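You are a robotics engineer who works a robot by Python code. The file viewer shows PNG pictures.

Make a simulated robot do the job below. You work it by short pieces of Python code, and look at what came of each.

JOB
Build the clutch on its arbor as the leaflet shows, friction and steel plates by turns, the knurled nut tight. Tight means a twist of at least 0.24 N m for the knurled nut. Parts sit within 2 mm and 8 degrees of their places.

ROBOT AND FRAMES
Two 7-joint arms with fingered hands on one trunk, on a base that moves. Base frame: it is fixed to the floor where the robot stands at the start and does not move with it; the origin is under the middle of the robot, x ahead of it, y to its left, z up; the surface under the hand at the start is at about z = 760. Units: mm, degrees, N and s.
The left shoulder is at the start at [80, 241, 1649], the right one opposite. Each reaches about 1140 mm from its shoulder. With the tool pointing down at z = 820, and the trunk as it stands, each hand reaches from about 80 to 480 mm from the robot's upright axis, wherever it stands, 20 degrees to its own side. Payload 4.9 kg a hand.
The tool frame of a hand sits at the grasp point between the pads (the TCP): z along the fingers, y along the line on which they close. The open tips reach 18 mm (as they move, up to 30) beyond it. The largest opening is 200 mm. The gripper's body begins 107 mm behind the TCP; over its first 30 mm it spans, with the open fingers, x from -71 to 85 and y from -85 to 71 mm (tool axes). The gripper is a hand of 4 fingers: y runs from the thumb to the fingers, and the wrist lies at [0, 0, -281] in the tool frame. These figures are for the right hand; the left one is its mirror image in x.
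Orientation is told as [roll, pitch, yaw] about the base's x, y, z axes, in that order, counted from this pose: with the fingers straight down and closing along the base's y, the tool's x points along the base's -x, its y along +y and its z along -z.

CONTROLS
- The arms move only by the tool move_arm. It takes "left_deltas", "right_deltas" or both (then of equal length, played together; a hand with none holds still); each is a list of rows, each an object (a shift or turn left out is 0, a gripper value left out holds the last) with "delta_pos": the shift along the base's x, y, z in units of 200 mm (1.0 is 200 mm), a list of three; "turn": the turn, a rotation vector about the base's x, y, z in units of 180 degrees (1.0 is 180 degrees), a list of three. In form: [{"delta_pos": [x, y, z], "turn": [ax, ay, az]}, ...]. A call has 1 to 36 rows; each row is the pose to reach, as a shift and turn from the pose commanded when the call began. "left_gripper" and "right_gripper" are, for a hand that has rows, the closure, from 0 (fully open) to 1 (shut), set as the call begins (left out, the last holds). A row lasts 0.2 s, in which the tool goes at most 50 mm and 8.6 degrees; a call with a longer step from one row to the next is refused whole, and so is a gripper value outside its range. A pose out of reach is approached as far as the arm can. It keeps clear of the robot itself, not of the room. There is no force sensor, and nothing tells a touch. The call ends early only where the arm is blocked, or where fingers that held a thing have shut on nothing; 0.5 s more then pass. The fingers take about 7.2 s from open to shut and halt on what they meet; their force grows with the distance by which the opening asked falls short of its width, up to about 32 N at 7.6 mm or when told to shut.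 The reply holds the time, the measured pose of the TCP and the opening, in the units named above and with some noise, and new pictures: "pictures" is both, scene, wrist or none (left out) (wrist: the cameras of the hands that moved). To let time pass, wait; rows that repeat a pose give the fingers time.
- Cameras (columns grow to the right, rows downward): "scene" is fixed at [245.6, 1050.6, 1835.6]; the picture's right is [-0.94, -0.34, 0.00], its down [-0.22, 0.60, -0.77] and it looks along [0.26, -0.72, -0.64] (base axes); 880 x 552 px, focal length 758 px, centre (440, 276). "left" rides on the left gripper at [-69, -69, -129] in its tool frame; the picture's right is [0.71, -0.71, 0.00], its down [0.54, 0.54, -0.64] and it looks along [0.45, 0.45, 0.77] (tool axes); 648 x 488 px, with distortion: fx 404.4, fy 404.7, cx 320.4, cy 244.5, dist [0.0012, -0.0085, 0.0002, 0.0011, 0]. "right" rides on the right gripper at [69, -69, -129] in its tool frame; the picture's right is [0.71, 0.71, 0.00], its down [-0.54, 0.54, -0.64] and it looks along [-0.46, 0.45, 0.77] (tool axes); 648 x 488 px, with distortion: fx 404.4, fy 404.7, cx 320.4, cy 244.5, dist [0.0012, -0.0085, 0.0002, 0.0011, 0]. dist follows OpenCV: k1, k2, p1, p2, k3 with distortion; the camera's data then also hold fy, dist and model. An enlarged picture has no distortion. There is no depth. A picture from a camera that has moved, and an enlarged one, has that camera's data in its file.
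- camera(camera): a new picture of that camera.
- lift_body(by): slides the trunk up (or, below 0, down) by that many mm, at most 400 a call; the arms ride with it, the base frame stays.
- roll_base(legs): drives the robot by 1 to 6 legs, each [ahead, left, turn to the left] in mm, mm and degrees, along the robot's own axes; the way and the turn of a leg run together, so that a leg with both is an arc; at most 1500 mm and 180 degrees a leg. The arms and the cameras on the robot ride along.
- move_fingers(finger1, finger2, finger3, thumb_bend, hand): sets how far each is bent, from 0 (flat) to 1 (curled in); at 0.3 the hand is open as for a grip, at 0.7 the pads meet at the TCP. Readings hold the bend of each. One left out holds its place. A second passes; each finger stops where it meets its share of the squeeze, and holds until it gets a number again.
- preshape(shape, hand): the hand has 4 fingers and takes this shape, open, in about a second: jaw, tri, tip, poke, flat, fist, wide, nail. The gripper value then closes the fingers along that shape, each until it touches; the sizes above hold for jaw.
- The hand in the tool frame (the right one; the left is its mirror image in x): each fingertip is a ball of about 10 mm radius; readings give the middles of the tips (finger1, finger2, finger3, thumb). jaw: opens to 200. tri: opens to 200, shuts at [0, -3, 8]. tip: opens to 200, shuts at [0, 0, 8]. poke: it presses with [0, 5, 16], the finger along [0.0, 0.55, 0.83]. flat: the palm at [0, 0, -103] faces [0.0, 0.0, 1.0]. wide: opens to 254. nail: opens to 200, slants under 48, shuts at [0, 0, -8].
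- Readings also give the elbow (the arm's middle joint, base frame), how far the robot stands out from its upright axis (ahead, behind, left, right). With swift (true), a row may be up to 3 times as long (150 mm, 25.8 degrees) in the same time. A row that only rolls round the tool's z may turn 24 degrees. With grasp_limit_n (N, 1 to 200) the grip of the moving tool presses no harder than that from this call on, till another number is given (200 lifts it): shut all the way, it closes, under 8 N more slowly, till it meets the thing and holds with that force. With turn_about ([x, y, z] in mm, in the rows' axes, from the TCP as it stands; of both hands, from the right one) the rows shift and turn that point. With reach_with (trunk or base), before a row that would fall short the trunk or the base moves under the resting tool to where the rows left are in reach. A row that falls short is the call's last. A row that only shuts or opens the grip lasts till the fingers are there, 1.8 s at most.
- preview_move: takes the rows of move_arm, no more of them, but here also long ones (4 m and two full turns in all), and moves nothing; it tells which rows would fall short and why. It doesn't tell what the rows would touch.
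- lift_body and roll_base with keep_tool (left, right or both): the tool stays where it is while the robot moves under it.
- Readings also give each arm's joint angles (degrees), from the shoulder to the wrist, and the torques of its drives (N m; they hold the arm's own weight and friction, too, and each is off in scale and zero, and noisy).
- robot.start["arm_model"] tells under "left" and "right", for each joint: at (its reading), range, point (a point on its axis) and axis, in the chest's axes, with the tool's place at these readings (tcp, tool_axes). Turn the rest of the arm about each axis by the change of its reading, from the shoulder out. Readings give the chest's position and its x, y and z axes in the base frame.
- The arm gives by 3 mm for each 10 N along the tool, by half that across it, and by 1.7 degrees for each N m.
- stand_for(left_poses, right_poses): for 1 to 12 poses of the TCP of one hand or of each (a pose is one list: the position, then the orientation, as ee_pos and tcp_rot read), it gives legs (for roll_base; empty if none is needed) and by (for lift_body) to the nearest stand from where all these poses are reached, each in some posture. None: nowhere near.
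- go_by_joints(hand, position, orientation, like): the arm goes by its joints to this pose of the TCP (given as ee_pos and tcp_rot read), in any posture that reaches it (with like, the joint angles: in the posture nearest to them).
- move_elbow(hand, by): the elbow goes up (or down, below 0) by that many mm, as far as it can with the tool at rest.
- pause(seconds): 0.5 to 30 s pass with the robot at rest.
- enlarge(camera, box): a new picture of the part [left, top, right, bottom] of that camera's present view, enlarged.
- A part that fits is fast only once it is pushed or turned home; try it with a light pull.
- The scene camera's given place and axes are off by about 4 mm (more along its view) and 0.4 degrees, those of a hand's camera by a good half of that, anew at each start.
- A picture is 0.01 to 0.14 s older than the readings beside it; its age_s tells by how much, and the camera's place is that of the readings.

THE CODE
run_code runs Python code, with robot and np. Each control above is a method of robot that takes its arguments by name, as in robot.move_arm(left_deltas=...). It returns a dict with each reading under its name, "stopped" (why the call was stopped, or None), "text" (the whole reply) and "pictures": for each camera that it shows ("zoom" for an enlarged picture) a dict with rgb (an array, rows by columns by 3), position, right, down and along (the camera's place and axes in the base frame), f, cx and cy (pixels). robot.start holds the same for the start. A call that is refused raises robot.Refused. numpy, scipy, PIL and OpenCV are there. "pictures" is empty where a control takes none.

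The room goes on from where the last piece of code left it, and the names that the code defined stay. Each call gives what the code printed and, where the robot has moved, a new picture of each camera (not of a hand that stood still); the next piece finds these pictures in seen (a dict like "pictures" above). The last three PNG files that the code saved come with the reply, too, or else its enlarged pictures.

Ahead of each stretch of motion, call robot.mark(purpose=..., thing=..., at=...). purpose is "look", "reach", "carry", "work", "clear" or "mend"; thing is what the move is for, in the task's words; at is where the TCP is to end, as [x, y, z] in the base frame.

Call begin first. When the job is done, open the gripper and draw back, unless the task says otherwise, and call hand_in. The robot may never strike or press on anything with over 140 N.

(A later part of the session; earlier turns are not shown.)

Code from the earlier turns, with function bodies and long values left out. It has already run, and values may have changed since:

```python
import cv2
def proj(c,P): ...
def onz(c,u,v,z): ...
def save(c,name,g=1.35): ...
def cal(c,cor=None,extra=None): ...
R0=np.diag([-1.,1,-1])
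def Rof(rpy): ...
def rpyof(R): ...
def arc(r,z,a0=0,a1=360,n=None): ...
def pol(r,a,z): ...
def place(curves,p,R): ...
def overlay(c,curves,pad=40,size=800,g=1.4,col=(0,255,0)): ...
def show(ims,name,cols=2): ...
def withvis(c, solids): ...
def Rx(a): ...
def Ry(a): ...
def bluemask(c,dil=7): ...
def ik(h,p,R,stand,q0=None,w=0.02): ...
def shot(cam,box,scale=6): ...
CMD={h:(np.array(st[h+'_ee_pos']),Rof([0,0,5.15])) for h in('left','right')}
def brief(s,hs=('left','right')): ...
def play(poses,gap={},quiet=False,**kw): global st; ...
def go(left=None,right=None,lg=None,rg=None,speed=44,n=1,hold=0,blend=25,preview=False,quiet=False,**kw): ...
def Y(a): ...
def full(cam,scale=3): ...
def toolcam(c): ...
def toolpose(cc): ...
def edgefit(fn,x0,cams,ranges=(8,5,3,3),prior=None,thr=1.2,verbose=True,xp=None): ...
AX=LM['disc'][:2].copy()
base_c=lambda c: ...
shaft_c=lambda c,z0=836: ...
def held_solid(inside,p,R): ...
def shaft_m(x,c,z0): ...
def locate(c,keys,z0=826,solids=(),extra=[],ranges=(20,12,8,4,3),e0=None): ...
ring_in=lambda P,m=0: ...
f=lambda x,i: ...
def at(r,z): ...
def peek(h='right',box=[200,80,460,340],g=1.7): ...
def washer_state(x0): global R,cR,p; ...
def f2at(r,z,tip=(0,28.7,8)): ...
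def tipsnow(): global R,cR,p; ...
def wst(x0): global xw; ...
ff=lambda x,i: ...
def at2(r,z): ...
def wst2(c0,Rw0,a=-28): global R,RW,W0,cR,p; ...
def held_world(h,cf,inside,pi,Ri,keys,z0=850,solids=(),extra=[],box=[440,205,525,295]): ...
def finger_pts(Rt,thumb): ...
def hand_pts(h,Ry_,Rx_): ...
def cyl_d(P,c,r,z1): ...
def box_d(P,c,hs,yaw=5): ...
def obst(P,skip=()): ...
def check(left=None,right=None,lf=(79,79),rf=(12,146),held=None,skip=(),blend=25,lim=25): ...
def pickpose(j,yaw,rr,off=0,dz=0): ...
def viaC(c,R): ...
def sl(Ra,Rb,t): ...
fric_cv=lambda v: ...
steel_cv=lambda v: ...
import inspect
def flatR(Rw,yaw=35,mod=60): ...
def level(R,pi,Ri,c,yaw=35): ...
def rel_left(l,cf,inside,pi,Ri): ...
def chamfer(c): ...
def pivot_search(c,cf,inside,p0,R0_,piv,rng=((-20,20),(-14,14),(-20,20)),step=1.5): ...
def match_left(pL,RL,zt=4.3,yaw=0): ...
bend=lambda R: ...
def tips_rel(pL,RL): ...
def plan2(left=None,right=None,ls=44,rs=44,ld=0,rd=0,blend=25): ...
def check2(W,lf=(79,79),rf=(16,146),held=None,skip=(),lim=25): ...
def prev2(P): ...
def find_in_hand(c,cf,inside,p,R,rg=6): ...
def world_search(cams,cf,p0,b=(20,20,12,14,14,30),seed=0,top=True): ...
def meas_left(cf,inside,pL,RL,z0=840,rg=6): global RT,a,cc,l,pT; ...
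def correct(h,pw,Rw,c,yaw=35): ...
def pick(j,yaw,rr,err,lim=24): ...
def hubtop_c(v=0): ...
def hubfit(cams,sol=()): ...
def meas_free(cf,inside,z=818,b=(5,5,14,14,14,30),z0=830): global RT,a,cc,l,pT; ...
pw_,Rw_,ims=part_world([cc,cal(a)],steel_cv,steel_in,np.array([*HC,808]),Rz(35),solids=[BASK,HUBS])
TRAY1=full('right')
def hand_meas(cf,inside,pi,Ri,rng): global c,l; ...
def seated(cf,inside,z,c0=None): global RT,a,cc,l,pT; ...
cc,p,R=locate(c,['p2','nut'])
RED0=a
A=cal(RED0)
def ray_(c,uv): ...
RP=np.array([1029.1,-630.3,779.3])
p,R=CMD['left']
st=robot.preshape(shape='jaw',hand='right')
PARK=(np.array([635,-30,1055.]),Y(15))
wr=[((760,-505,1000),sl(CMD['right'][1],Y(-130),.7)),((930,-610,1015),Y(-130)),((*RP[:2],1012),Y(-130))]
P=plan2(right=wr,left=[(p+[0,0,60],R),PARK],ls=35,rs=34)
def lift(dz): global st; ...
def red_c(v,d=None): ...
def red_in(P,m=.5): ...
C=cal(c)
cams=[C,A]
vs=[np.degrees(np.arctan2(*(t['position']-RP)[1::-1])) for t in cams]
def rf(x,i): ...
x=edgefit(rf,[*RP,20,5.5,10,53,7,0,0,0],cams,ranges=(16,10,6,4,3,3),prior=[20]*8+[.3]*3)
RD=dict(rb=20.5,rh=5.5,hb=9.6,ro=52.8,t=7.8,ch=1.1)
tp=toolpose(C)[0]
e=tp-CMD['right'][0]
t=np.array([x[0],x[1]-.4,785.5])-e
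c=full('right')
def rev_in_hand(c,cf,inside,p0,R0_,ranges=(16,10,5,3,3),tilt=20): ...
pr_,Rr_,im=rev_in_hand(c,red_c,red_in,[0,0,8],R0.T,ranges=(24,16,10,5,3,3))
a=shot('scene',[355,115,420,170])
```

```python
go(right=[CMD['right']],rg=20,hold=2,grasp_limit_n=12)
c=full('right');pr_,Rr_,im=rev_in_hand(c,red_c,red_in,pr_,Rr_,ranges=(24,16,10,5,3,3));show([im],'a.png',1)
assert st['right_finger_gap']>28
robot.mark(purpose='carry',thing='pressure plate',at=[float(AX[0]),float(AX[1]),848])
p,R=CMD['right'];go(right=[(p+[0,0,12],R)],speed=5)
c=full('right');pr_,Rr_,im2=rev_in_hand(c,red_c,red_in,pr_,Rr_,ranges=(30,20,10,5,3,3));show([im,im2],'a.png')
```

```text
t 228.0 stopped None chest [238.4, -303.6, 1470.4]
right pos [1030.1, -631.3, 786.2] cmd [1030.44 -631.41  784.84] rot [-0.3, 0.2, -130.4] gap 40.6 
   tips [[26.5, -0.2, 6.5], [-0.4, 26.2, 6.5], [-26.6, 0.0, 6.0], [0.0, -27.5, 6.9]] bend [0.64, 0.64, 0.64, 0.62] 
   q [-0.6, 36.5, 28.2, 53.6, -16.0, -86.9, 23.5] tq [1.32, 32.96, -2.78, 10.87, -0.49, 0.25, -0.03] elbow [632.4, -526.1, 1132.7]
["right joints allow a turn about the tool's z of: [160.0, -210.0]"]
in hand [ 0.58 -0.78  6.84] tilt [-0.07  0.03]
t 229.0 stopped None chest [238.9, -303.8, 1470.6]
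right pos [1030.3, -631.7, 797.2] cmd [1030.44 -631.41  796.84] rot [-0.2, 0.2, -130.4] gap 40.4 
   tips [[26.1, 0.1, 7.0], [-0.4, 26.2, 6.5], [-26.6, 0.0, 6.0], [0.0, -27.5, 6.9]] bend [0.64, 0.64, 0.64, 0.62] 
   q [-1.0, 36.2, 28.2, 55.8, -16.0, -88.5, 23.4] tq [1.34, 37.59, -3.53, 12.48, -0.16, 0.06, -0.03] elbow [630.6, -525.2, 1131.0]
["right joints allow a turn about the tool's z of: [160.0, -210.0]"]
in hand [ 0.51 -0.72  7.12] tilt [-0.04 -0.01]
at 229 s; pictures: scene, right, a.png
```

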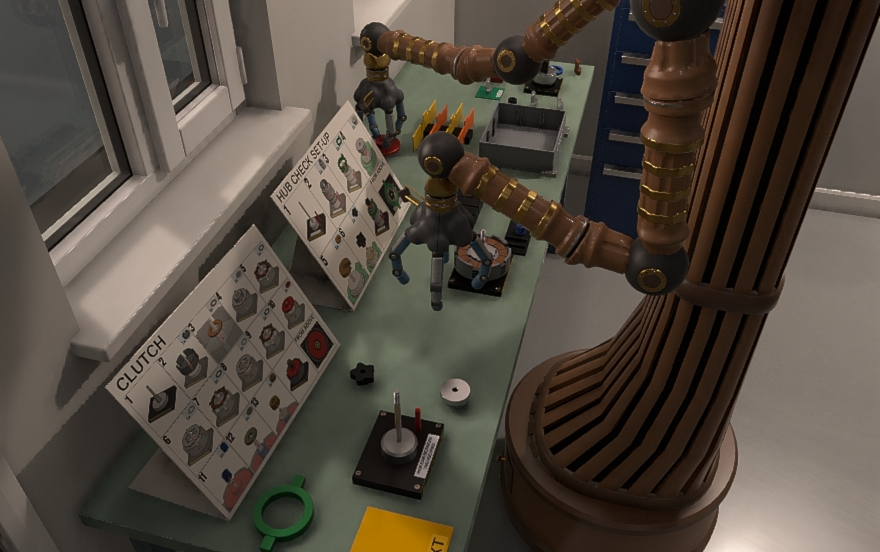

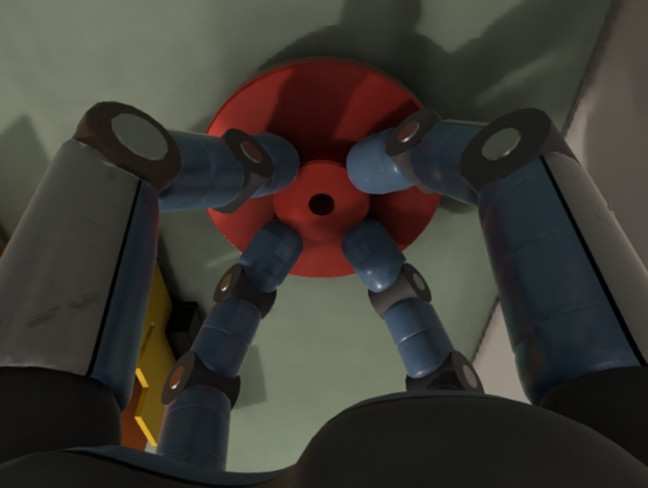

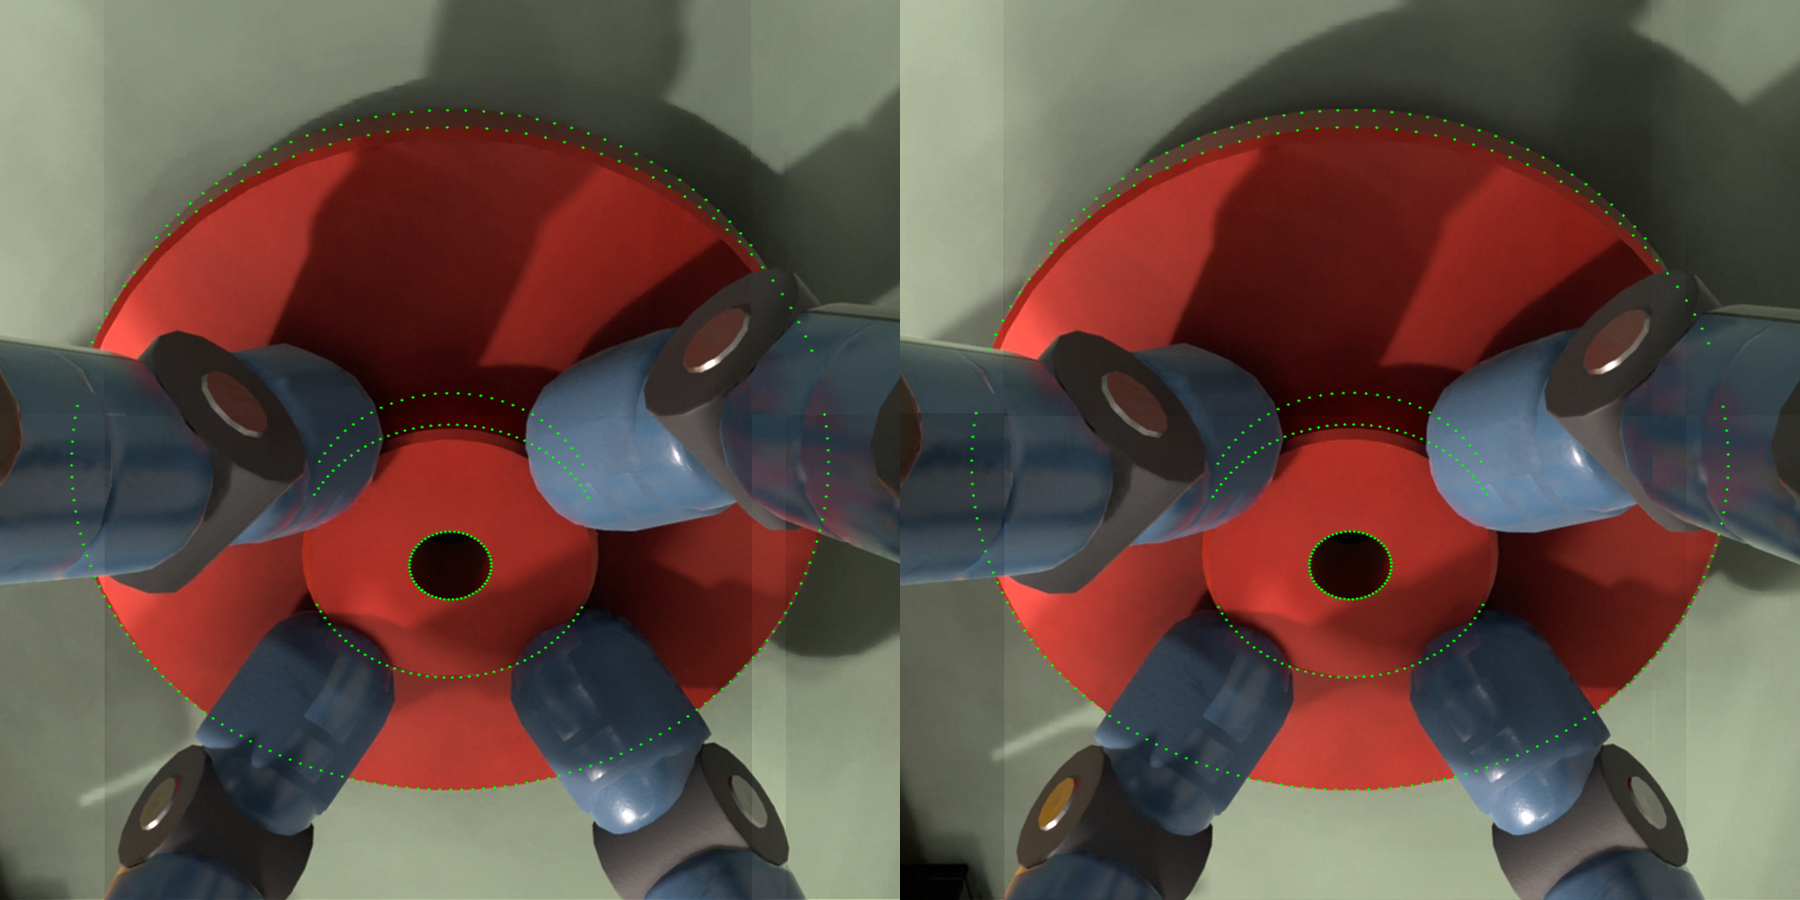

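```python
lift(55)
c=full('right');pr_,Rr_,im2=rev_in_hand(c,red_c,red_in,pr_,Rr_,ranges=(8,5,3,3));show([im2],'a.png',1)
```

```text
t 230.3 stopped None chest [240.0, -304.1, 1525.1]
left pos [637.8, -33.0, 931.9] cmd [635. -30. 930.] rot [-0.3, 0.1, 14.8] gap 122.7 
   tips [[-70.7, 0.4, 7.5], [0.7, 71.2, 8.0], [70.5, 0.0, 8.2], [0.0, -71.7, 8.2]] bend [0.45, 0.46, 0.45, 0.45] 
   q [-20.0, -12.5, 16.3, 126.6, 4.1, -114.4, 105.4] tq [-0.51, 8.74, -0.2, 11.79, 0.36, 0.18, 0.13] elbow [237.0, -28.6, 1078.2]
right pos [1029.9, -632.4, 851.7] cmd [1030.44 -631.41  851.84] rot [-0.2, 0.1, -130.4] gap 40.4 
   tips [[26.1, 0.1, 7.0], [-0.4, 26.2, 6.5], [-26.6, 0.0, 6.0], [0.0, -27.5, 6.9]] bend [0.64, 0.64, 0.64, 0.62] 
   q [-1.2, 36.1, 28.4, 56.0, -16.1, -88.7, 23.4] tq [-0.09, 36.89, -3.14, 12.54, -0.03, -0.05, -0.12] elbow [630.3, -520.4, 1184.9]
in hand [ 0.49 -0.75  7.26] tilt [ 0.07 -0.1 ]
at 230 s; pictures: scene, right, left, a.png
```

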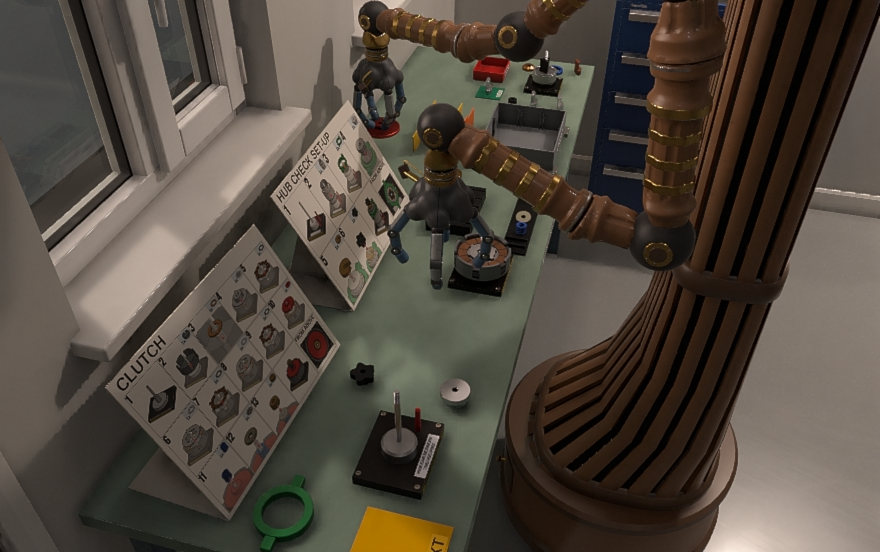

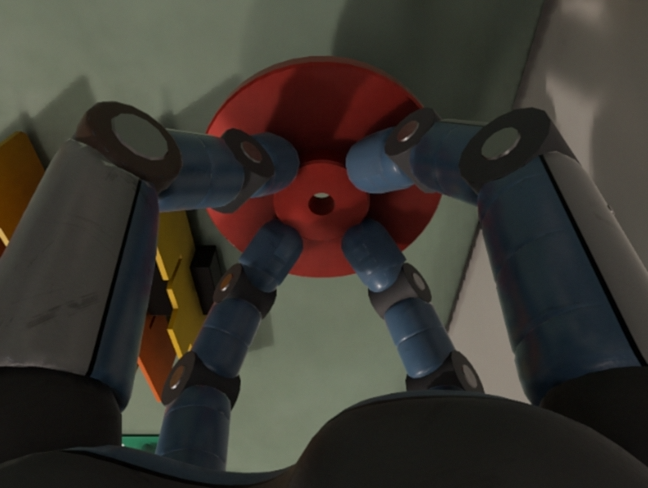

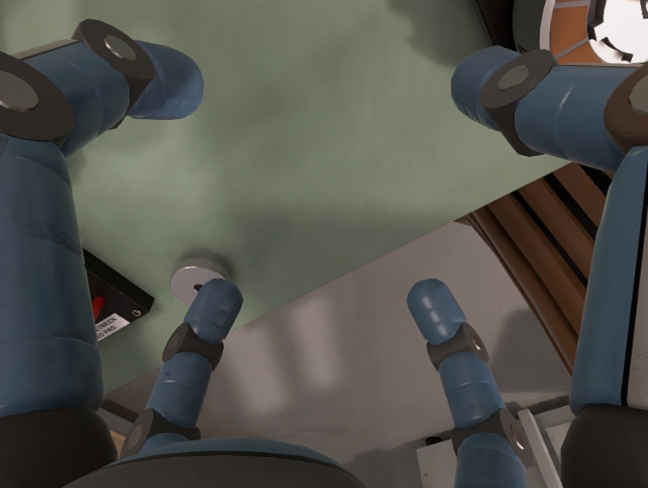

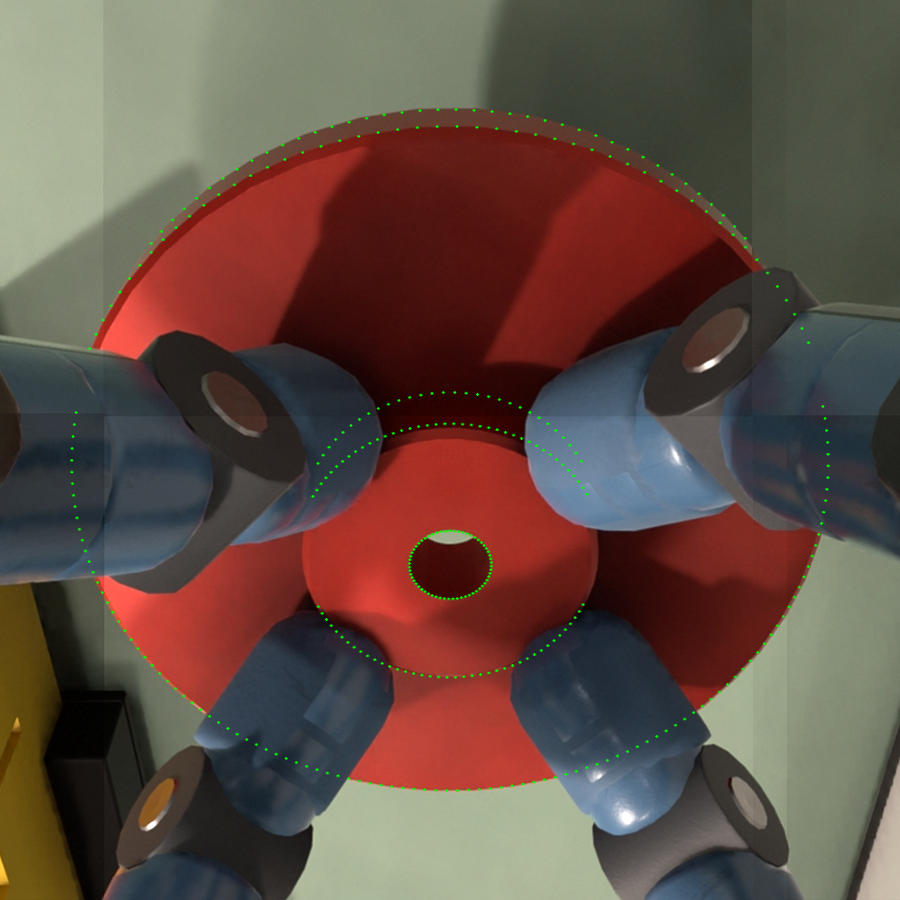

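```python
redpts=np.array([pol(53,a,z) for a in range(0,360,20) for z in(17,25)]+[[0,0,25]])
wr=[((900,-570,875),Y(-112)),((720,-430,915),Y(-75)),((625,-260,925),Y(-42)),((*AX,918),Y(-35))]
wl=[((700,50,965),Y(15))]
P=plan2(right=wr,left=wl,ls=20,rs=40,blend=50);check2(P,lf=(72,72),rf=(27,27),held=('right',redpts),lim=60);prev2(P)
qr=np.array(st['right_joint angles']);ql=np.array(st['left_joint angles'])
for q in (wr[-1],((560,-385,800),Y(-40)),((578,-523,790),Y(-40)),((578,-400,920),Y(-40))): print(ik('right',*q,(238,-303,1525,5.2),[-15,-5,0,110,0,-100,0]))
print(ik('left',*wl[0],(238,-303,1525,5.2),ql))
```

```text
20 rows {'right-div': (17.0, 2), 'held-div': (0.0, 2), 'right-leaflet': (53.5, 6), 'held-leaflet': (56.2, 7), 'right-shaft': (23.1, 17), 'held-shaft': (12.0, 19)}
every row is in reach
left fingertips at the last pose, as now bent (base frame): [[769.0, 66.0, 958.0], [682.0, 116.0, 958.0], [632.0, 29.0, 958.0], [719.0, -21.0, 958.0]]
right fingertips at the last pose, as now bent (base frame): [[582.0, -198.0, 912.0], [618.0, -191.0, 913.0], [625.0, -228.0, 913.0], [588.0, -235.0, 912.0]]
(array([ -28.66,   -2.51,  -15.86,  115.12,   -0.57, -112.75,   -5.53]), 0.0, array([ 346.52, -513.8 , 1077.14]))
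(array([-17.  , -24.43,  -7.22, 117.04,  -2.85, -92.89, -21.37]), 0.0, array([ 197.39, -585.36, 1101.15]))
(array([-39.26, -31.88,  22.25, 117.78,  11.67, -88.02, -25.14]), 0.0, array([ 201.51, -688.25, 1125.46]))
(array([ 56.45, -43.77, -46.5 , 131.87, -30.39, -97.49, -68.25]), 0.0, array([ 178.37, -290.29, 1182.26]))
(array([ -94.86,  -39.99,   75.97,  119.46,   40.01, -104.11,  134.15]), 0.0, array([ 330.54,  225.53, 1175.83]))
at 230 s; pictures: scene
```

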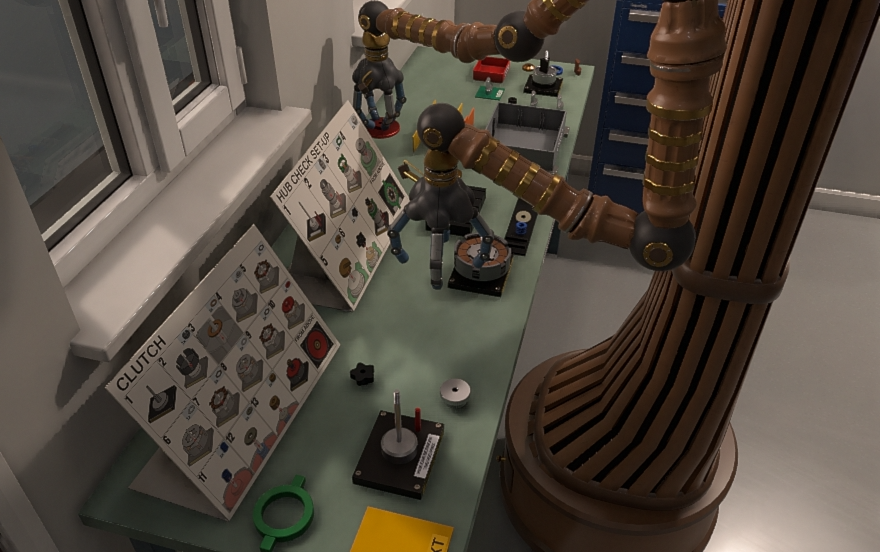

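```python
lift(65)
wr=[((900,-570,918),Y(-112)),((720,-430,922),Y(-75)),((625,-260,922),Y(-42)),((*AX,915),Y(-35))]
P=plan2(right=wr,left=[((700,50,1000),Y(15))],ls=20,rs=40,blend=50);check2(P,lf=(72,72),rf=(27,27),held=('right',redpts),lim=50)
play(P)
def rev_world(cams,cf,inside,p0,R0_,ranges=(10,6,3,3),solids=(),prior=(20,20,20,20,20),mask=True):
    p,R=np.array(p0,float),R0_;css=[];cc=[]
    for t in cams:
        v=(t['position']-p)@R;cs=cf(np.degrees(np.arctan2(v[1],v[0])));css.append(cs)
        vv=withvis(t,[(inside,p,R)]+list(solids))['vis'](np.concatenate([q[1:-1] for q in place(cs,p,R)]));d=dict(t,vis=(lambda P,vv=vv:vv))
        if mask: d['mask']=bluemask(t,9)
        cc.append(d)
    f=lambda x,i:place(css[i],x[:3],Rx(x[3])@Ry(x[4])@R)
    x=edgefit(f,[*p,0,0],cc,ranges=ranges,verbose=False,prior=prior);p2,R2=x[:3],Rx(x[3])@Ry(x[4])@R
    print('world',p2,'off axis',p2[:2]-AX,'tilt',np.degrees(R2[:2,2]));return p2,R2,[overlay(t,f(x,i),size=800,g=1.6,pad=70) for i,t in enumerate(cams)]
def meas_right(cf,inside,pi,Ri,z0=826,box=[440,185,525,295]):
    global c,a,cc,pT,RT
    c=full('right');a=shot('scene',box);pi,Ri,im=rev_in_hand(c,cf,inside,pi,Ri,ranges=(10,5,3,3))
    p,R=CMD['right'];cc,pT,RT=locate(c,['bask'],z0=z0,solids=[held_solid(inside,p+R@pi,R@Ri)]);print('by hand cam',pT+RT@pi-[*AX,0])
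    pw,Rw,ims=rev_world([cc,cal(a)],cf,inside,pT+RT@pi,RT@Ri);rev_world([cal(a)],cf,inside,pw,RT@Ri,prior=(5,5,.02,.02,.02));show(ims,'a.png');return pi,Ri,pw,Rw
pr_,Rr_,pw_,Rw_=meas_right(red_c,red_in,pr_,Rr_);save(a,'s.png',1.6)
```

```text
t 231.6 stopped None chest [240.1, -302.7, 1587.9]
left pos [635.2, -33.8, 995.1] cmd [635. -30. 995.] rot [-0.2, 0.1, 14.8] gap 122.7 
   tips [[-70.7, 0.4, 7.5], [0.7, 71.2, 8.0], [70.5, 0.0, 8.2], [0.0, -71.7, 8.2]] bend [0.45, 0.46, 0.45, 0.45] 
   q [-20.2, -12.5, 16.4, 126.6, 4.2, -114.4, 105.5] tq [0.11, 9.98, -0.15, 11.82, 0.28, 0.2, 0.16] elbow [239.2, -29.2, 1145.4]
right pos [1029.6, -632.6, 915.8] cmd [1030.44 -631.41  916.84] rot [-0.2, 0.1, -130.4] gap 39.9 
   tips [[27.1, -1.5, 6.6], [-0.4, 26.2, 6.5], [-26.1, -0.4, 7.3], [0.0, -27.5, 6.9]] bend [0.64, 0.64, 0.64, 0.62] 
   q [-1.3, 36.2, 28.7, 55.9, -16.3, -88.6, 23.3] tq [0.84, 37.88, -3.13, 12.97, -0.09, -0.08, -0.07] elbow [630.2, -524.5, 1251.2]
19 rows {'held-shaft': (9.0, 18), 'right-shaft': (20.6, 16)}
t 234.2 stopped stopped in row 8 (right hand): the held thing left the tool; the commanded pose is now the measured one chest [240.6, -301.2, 1590.0]
left pos [702.5, 47.9, 1000.8] cmd [ 700.   50. 1000.] rot [-0.3, 0.2, 14.8] gap 122.7 
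   tips [[-70.7, 0.4, 7.5], [0.7, 71.2, 8.0], [70.5, 0.0, 8.2], [0.0, -71.7, 8.2]] bend [0.45, 0.46, 0.45, 0.45] 
   q [-68.5, -6.1, 73.6, 117.2, 6.8, -115.3, 97.5] tq [0.16, 2.31, 0.3, 11.43, 0.26, 0.14, 0.09] elbow [312.8, -6.6, 1144.0]
right pos [825.9, -510.5, 919.9] cmd [ 603.88 -212.05  915.  ] rot [-0.3, -0.2, -96.1] gap 22.8 
   tips [[17.3, -0.7, 7.2], [-0.5, 18.5, 6.3], [-18.5, 0.0, 5.4], [-0.4, -19.2, 7.6]] bend [0.68, 0.68, 0.67, 0.65] 
   q [-18.2, 4.9, 22.0, 98.9, -1.9, -103.4, 7.0] tq [0.98, 19.12, -0.32, 12.78, -0.01, -0.05, -0.06] elbow [411.1, -519.0, 1146.9]
["left joints allow a turn about the tool's z of: [320.0, -70.0]", "right joints allow a turn about the tool's z of: [160.0, -180.0]", 'stopped in row 8 (right hand): the held thing left the tool; the commanded pose is now the measured one']
Traceback (most recent call last):
  File "code149", line 4, in <module>
    play(P)
    ~~~~^^^
  File "code20", line 42, in play
    if st['stopped']: brief(st,poses);raise RuntimeError('stopped: '+str(st['stopped']))
                                      ^^^^^^^^^^^^^^^^^^^^^^^^^^^^^^^^^^^^^^^^^^^^^^^^^^
RuntimeError: stopped: stopped in row 8 (right hand): the held thing left the tool; the commanded pose is now the measured one
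at 234 s; pictures: scene, right, left
```

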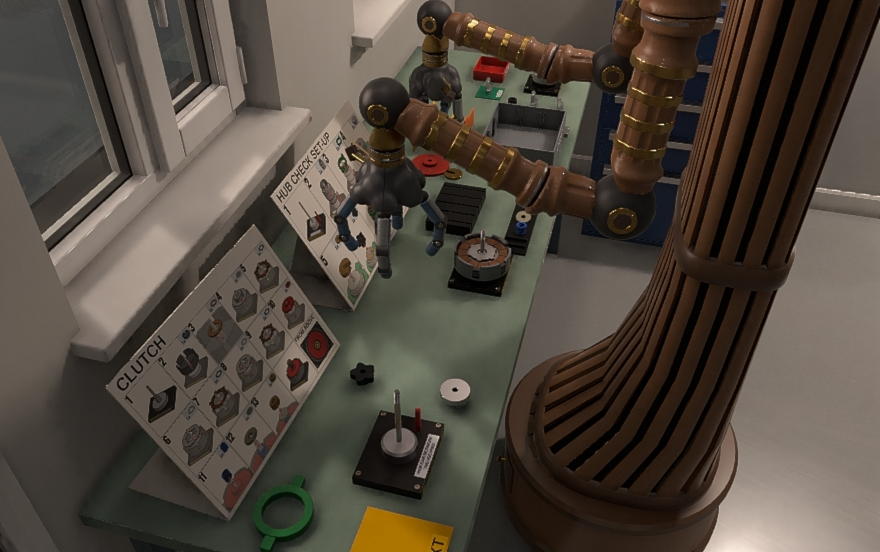

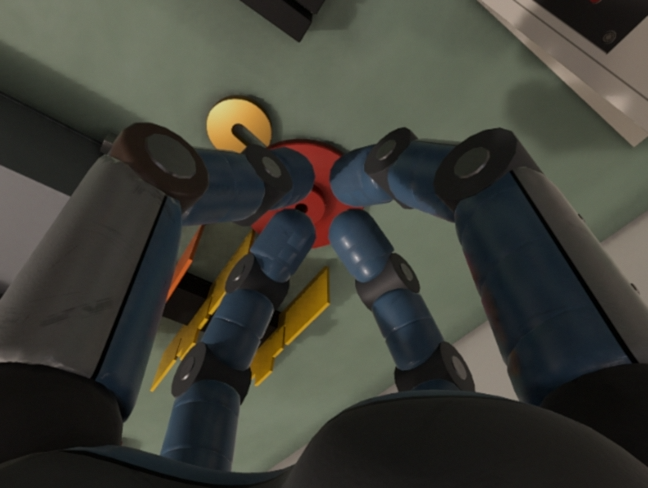

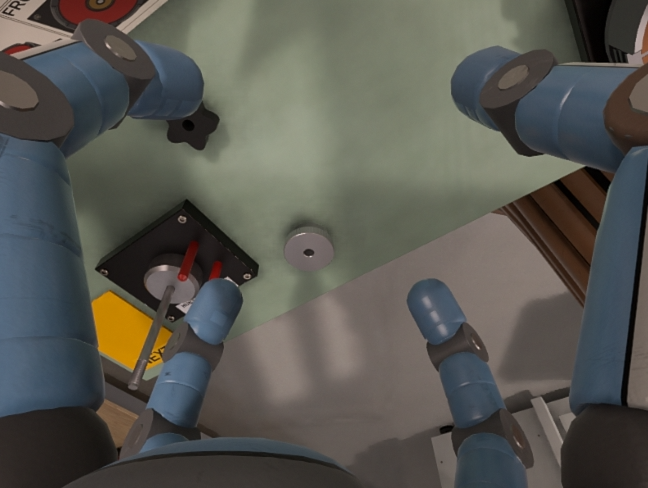

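```python
for h in CMD: CMD[h]=(np.array(st[h+'_ee_pos']),Rof(st[h+'_tcp_rot']))
c=full('right');save(c,'r.png',1.5);a=shot('scene',[395,95,500,195]);save(a,'s.png',1.6)
def ortho(c,ctr,z,half=110,s=4,g=1.5):
    u=np.arange(-half,half,1/s);X,Yy=np.meshgrid(-u,-u,indexing='ij');P=np.stack([X+ctr[0],Yy+ctr[1],0*X+z],-1).reshape(-1,3)
    uv=proj(c,P).reshape(len(u),len(u),2).astype(np.float32)-.5
    return np.clip(cv2.remap(c['rgb'],uv[...,0],uv[...,1],cv2.INTER_CUBIC)*g,0,255).astype(np.uint8)
show([ortho(cal(q),(810,-600),768) for q in(TRAY1,c,RED0,a)],'a.png')
```

```text
at 234 s; pictures: r.png, s.png, a.png
```

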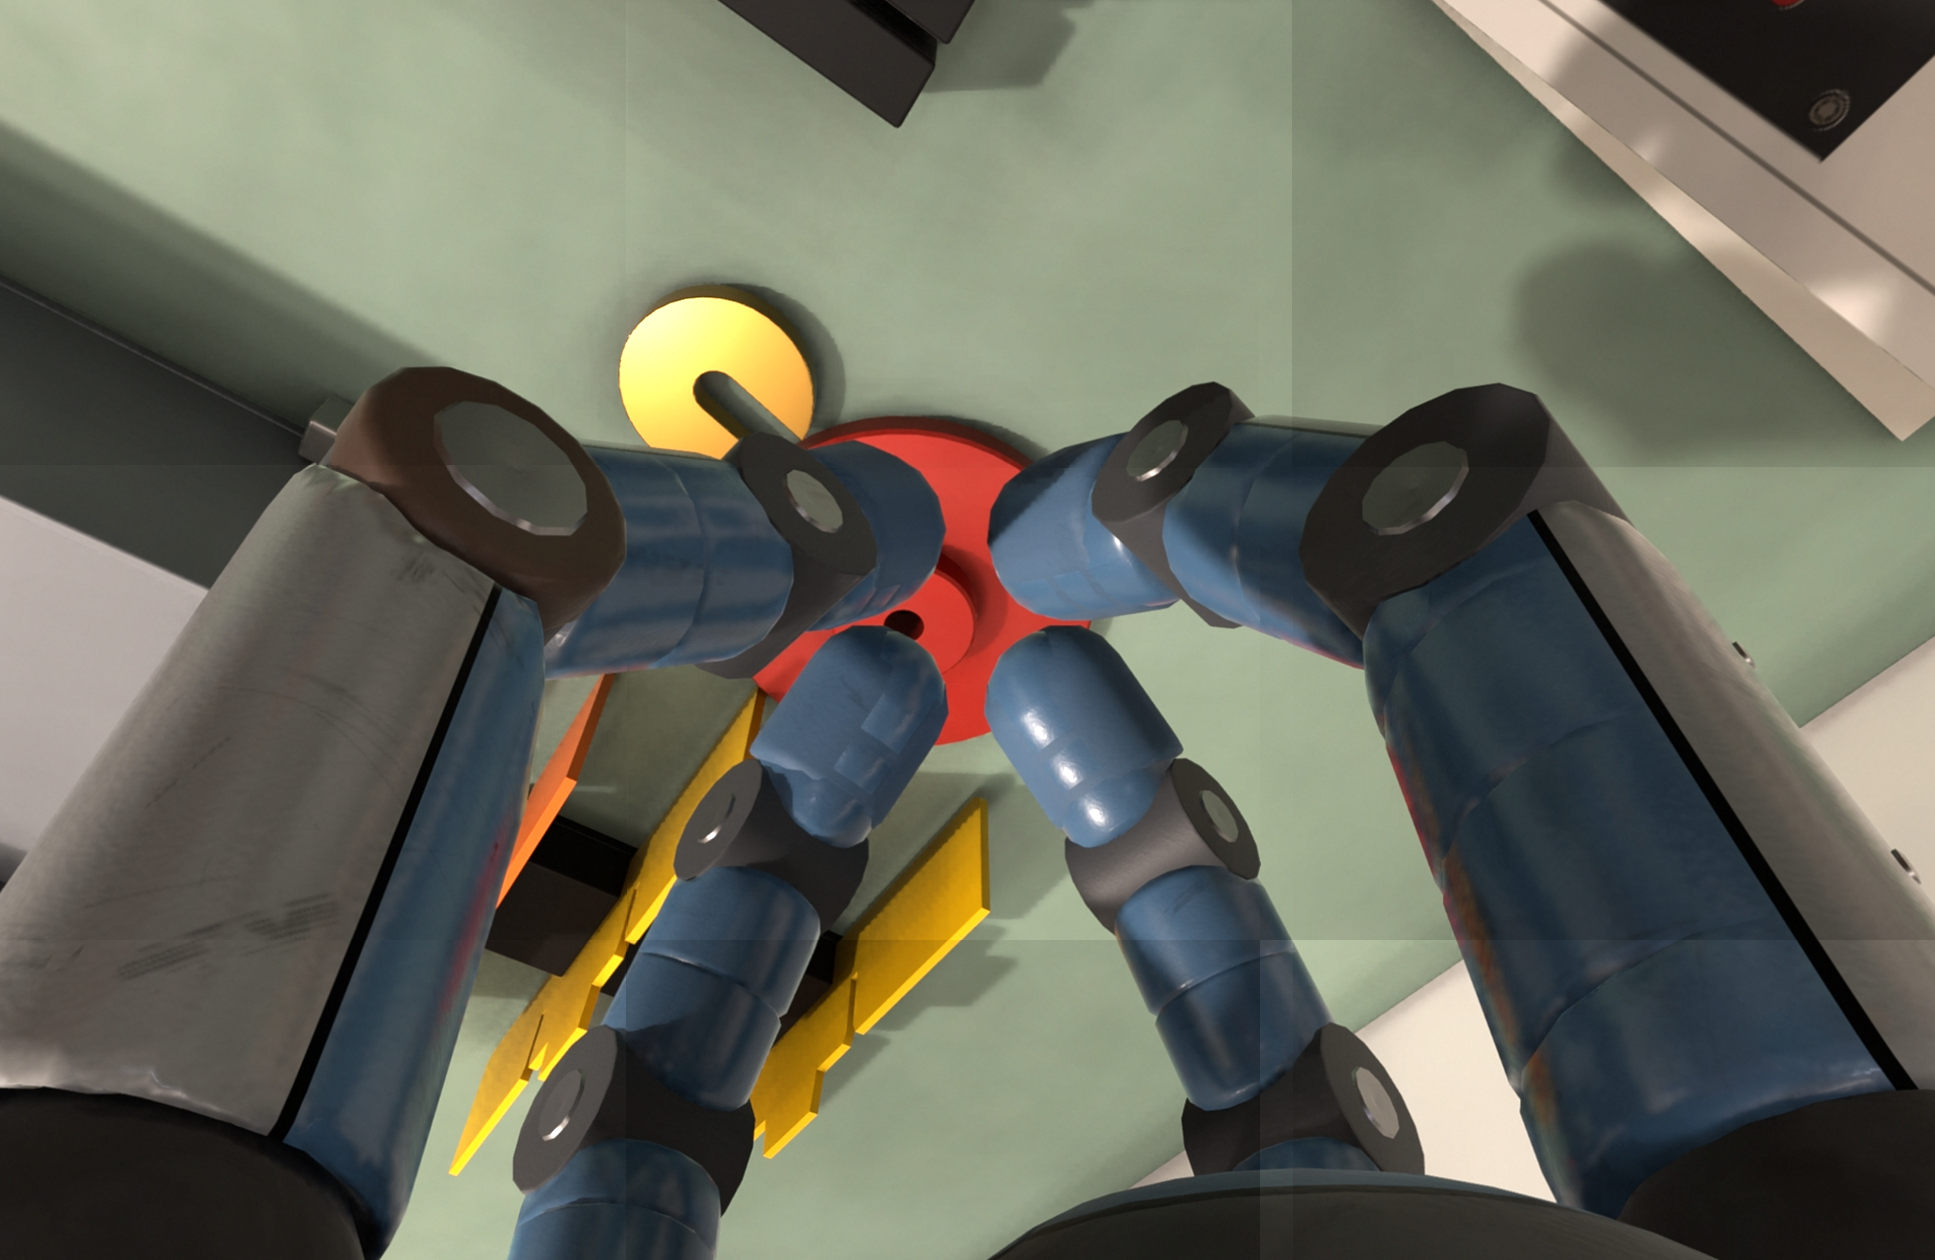

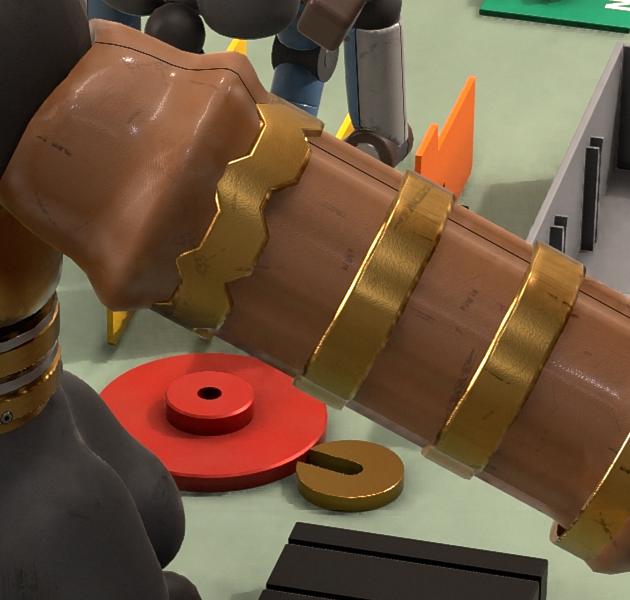

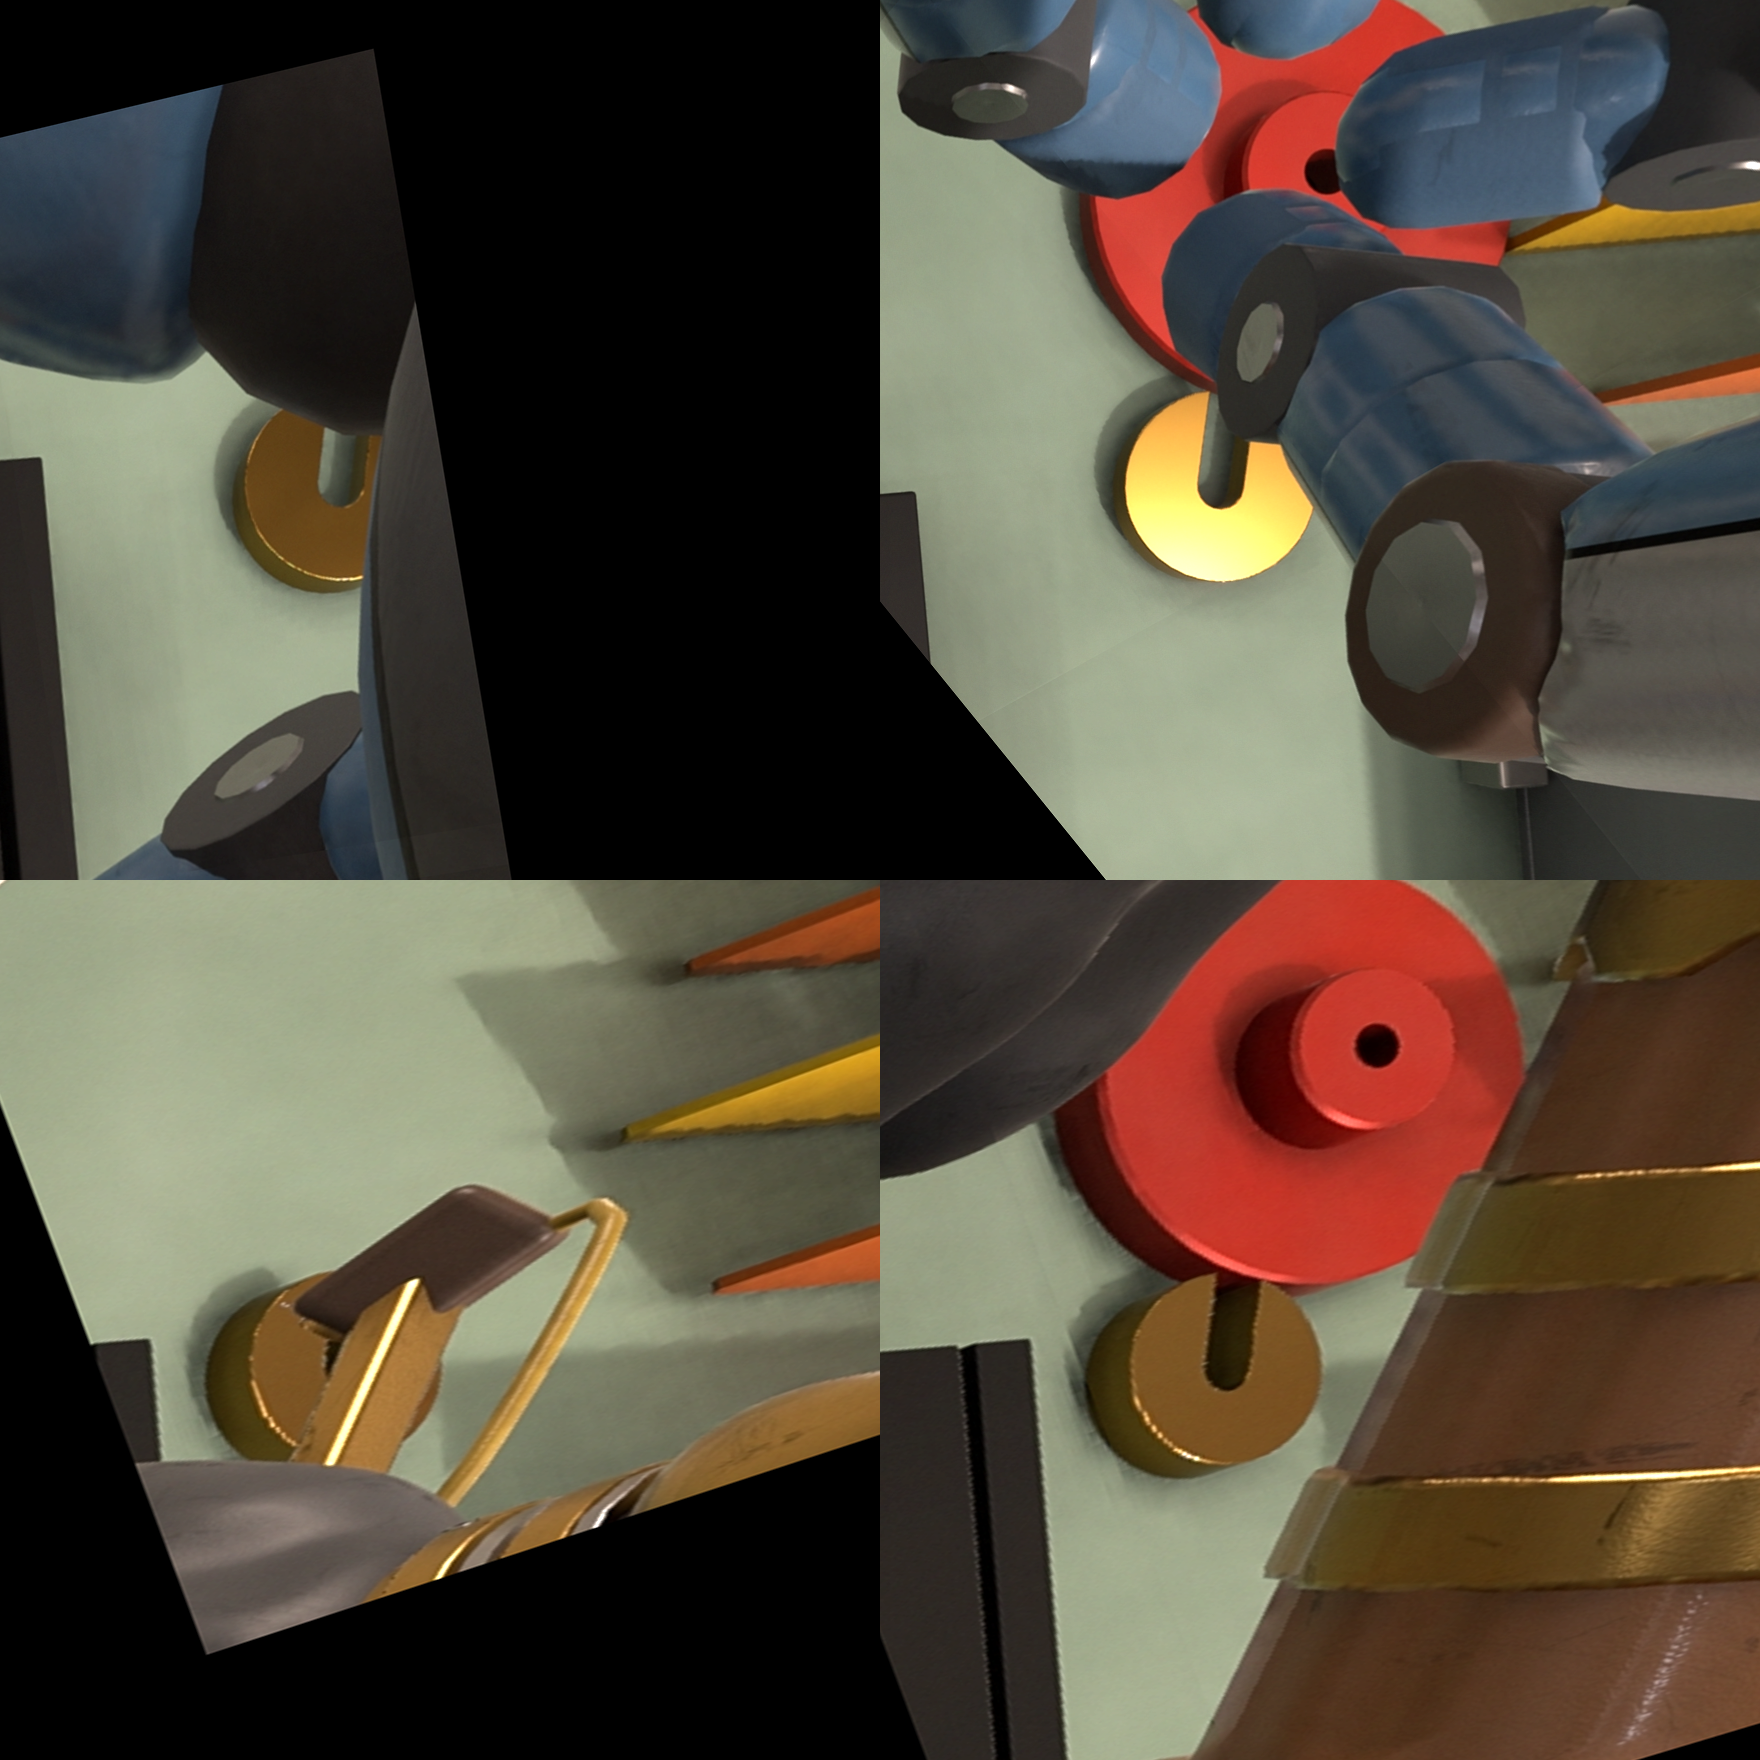

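```python
DV=[onz(A,*uv,761.3) for uv in[(412,284),(507,275),(581,308),(677,298)]]
C=cal(c);A2=cal(a)
q=onz(A2,210,393,779.2);print(q)
m=np.zeros(A2['rgb'].shape[:2],np.uint8);cv2.fillPoly(m,[np.array([[0,370],[70,375],[190,500],[190,600],[0,600]]),np.array([[150,300],[200,340],[630,580],[630,0],[150,0]])],1)
RP2,_,ims=rev_world([C,A2],red_c,red_in,q,np.eye(3),prior=(20,20,20,.01,.01));show(ims,'a.png')
for d in DV: print(d,np.hypot(*(d-RP2)[:2]).round(1),np.degrees(np.arctan2(*(d-RP2)[1::-1])).round(1)%360)
print('box corner',onz(C,325,410,768),onz(C,305,432,761.3),onz(C,0,278,761.3))
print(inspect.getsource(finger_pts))
```

```text
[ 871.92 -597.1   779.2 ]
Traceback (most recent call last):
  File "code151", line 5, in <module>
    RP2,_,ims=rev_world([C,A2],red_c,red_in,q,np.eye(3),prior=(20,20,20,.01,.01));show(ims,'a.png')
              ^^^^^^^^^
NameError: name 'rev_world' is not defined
at 234 s; pictures: none, as the robot has not moved
```

```python
def rev_world(cams,cf,inside,p0,R0_,ranges=(10,6,3,3),solids=(),prior=(20,20,20,20,20),mask=True):
    p,R=np.array(p0,float),R0_;css=[];cc=[]
    for t in cams:
        v=(t['position']-p)@R;cs=cf(np.degrees(np.arctan2(v[1],v[0])));css.append(cs)
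        vv=withvis(t,[(inside,p,R)]+list(solids))['vis'](np.concatenate([q[1:-1] for q in place(cs,p,R)]));d=dict(t,vis=(lambda P,vv=vv:vv))
        if mask: d['mask']=bluemask(t,9)
        cc.append(d)
    f=lambda x,i:place(css[i],x[:3],Rx(x[3])@Ry(x[4])@R)
    x=edgefit(f,[*p,0,0],cc,ranges=ranges,verbose=False,prior=prior);p2,R2=x[:3],Rx(x[3])@Ry(x[4])@R
    print('world',p2,'off axis',p2[:2]-AX,'tilt',np.degrees(R2[:2,2]));return p2,R2,[overlay(t,f(x,i),size=800,g=1.6,pad=70) for i,t in enumerate(cams)]
def meas_right(cf,inside,pi,Ri,z0=826,box=[440,185,525,295]):
    global c,a,cc,pT,RT
    c=full('right');a=shot('scene',box);pi,Ri,im=rev_in_hand(c,cf,inside,pi,Ri,ranges=(10,5,3,3))
    p,R=CMD['right'];cc,pT,RT=locate(c,['bask'],z0=z0,solids=[held_solid(inside,p+R@pi,R@Ri)]);print('by hand cam',pT+RT@pi-[*AX,0])
    pw,Rw,ims=rev_world([cc,cal(a)],cf,inside,pT+RT@pi,RT@Ri);rev_world([cal(a)],cf,inside,pw,RT@Ri,prior=(5,5,.02,.02,.02));show(ims,'a.png');return pi,Ri,pw,Rw
RP2,_,ims=rev_world([C,A2],red_c,red_in,q,np.eye(3),prior=(20,20,20,.01,.01));show(ims,'a.png')
for d in DV: print(d,np.hypot(*(d-RP2)[:2]).round(1),np.degrees(np.arctan2(*(d-RP2)[1::-1])).round(1)%360)
print('box corner',onz(C,325,410,768),onz(C,305,432,761.3),onz(C,0,278,761.3))
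```

```text
world [ 871.62 -594.97  780.16] off axis [ 267.74 -382.92] tilt [ 0. -0.]
[ 940.32 -649.73  761.3 ] 87.8 321.4
[ 902.11 -672.76  761.3 ] 83.6 291.4
[ 859.85 -656.98  761.3 ] 63.1 259.3
[ 821.55 -680.87  761.3 ] 99.4 239.8
box corner [ 724.91 -640.59  768.  ] [ 722.17 -654.66  761.3 ] [ 651.43 -661.03  761.3 ]
at 234 s; pictures: a.png
```

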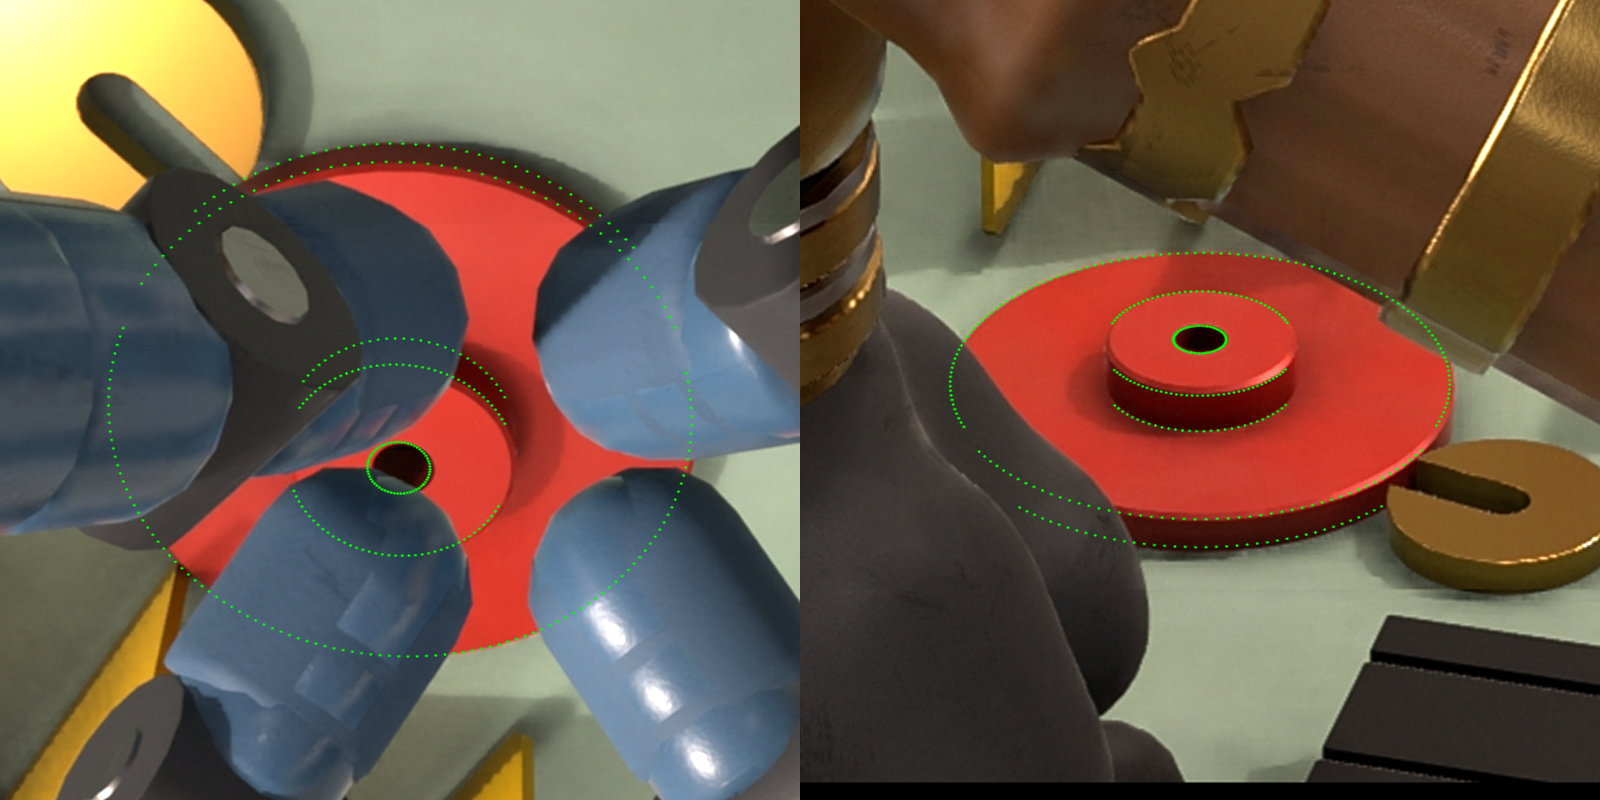

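```python
RP2=np.array([871.7,-595.5,779.3])
robot.mark(purpose='mend',thing='pressure plate',at=[871.7,-595.5,785])
st=robot.preshape(shape='nail',hand='right');brief(st,['right'])
CMD['left']=(np.array([700,50,1000.]),Y(15))
P=plan2(right=[((868,-590,905),Y(-172)),((*RP2[:2],835),Y(-172))],rs=30);check2(P,rf=(60,146),lim=50)
play(P,{'right':48})
c=full('right');save(c,'r.png',1.5);a=shot('scene',[380,85,500,195]);save(a,'s.png',1.6)
```

```text
t 235.2 stopped None chest [238.6, -301.1, 1589.0]
right pos [824.5, -511.6, 921.9] cmd [ 825.9 -510.5  919.9] rot [-0.3, -0.1, -96.2] gap 188.4 
   tips [[138.3, 0.4, -5.9], [-0.6, 107.0, 9.2], [-136.6, -1.0, -5.5], [-0.3, -107.2, 9.6]] bend [0.11, 0.31, 0.11, 0.32] 
   q [-18.2, 4.9, 22.0, 99.0, -1.9, -103.5, 7.0] tq [0.81, 18.43, -1.05, 12.59, -0.07, 0.0, -0.05] elbow [411.1, -519.0, 1146.9]
21 rows {'right-leaflet': (7.4, 7), 'right-div': (-12.8, 20), 'right-box': (-2.0, 20)}
t 240.8 stopped None chest [239.1, -301.4, 1589.0]
right pos [872.9, -597.2, 836.7] cmd [ 871.7 -595.5  835. ] rot [0.1, -0.2, -171.9] gap 48.3 
   tips [[147.1, -0.1, -14.0], [-0.1, 33.8, -8.2], [-145.7, -0.1, -13.0], [-0.2, -34.2, -7.9]] bend [0.0, 0.65, 0.0, 0.55] 
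   q [-13.5, 12.2, 31.2, 79.5, -6.4, -89.8, 69.8] tq [0.31, 21.61, -1.64, 12.61, -0.02, -0.05, 0.01] elbow [465.7, -514.9, 1160.3]
["right joints allow a turn about the tool's z of: [150.0, -250.0]"]
at 241 s; pictures: scene, right, r.png, s.png
```

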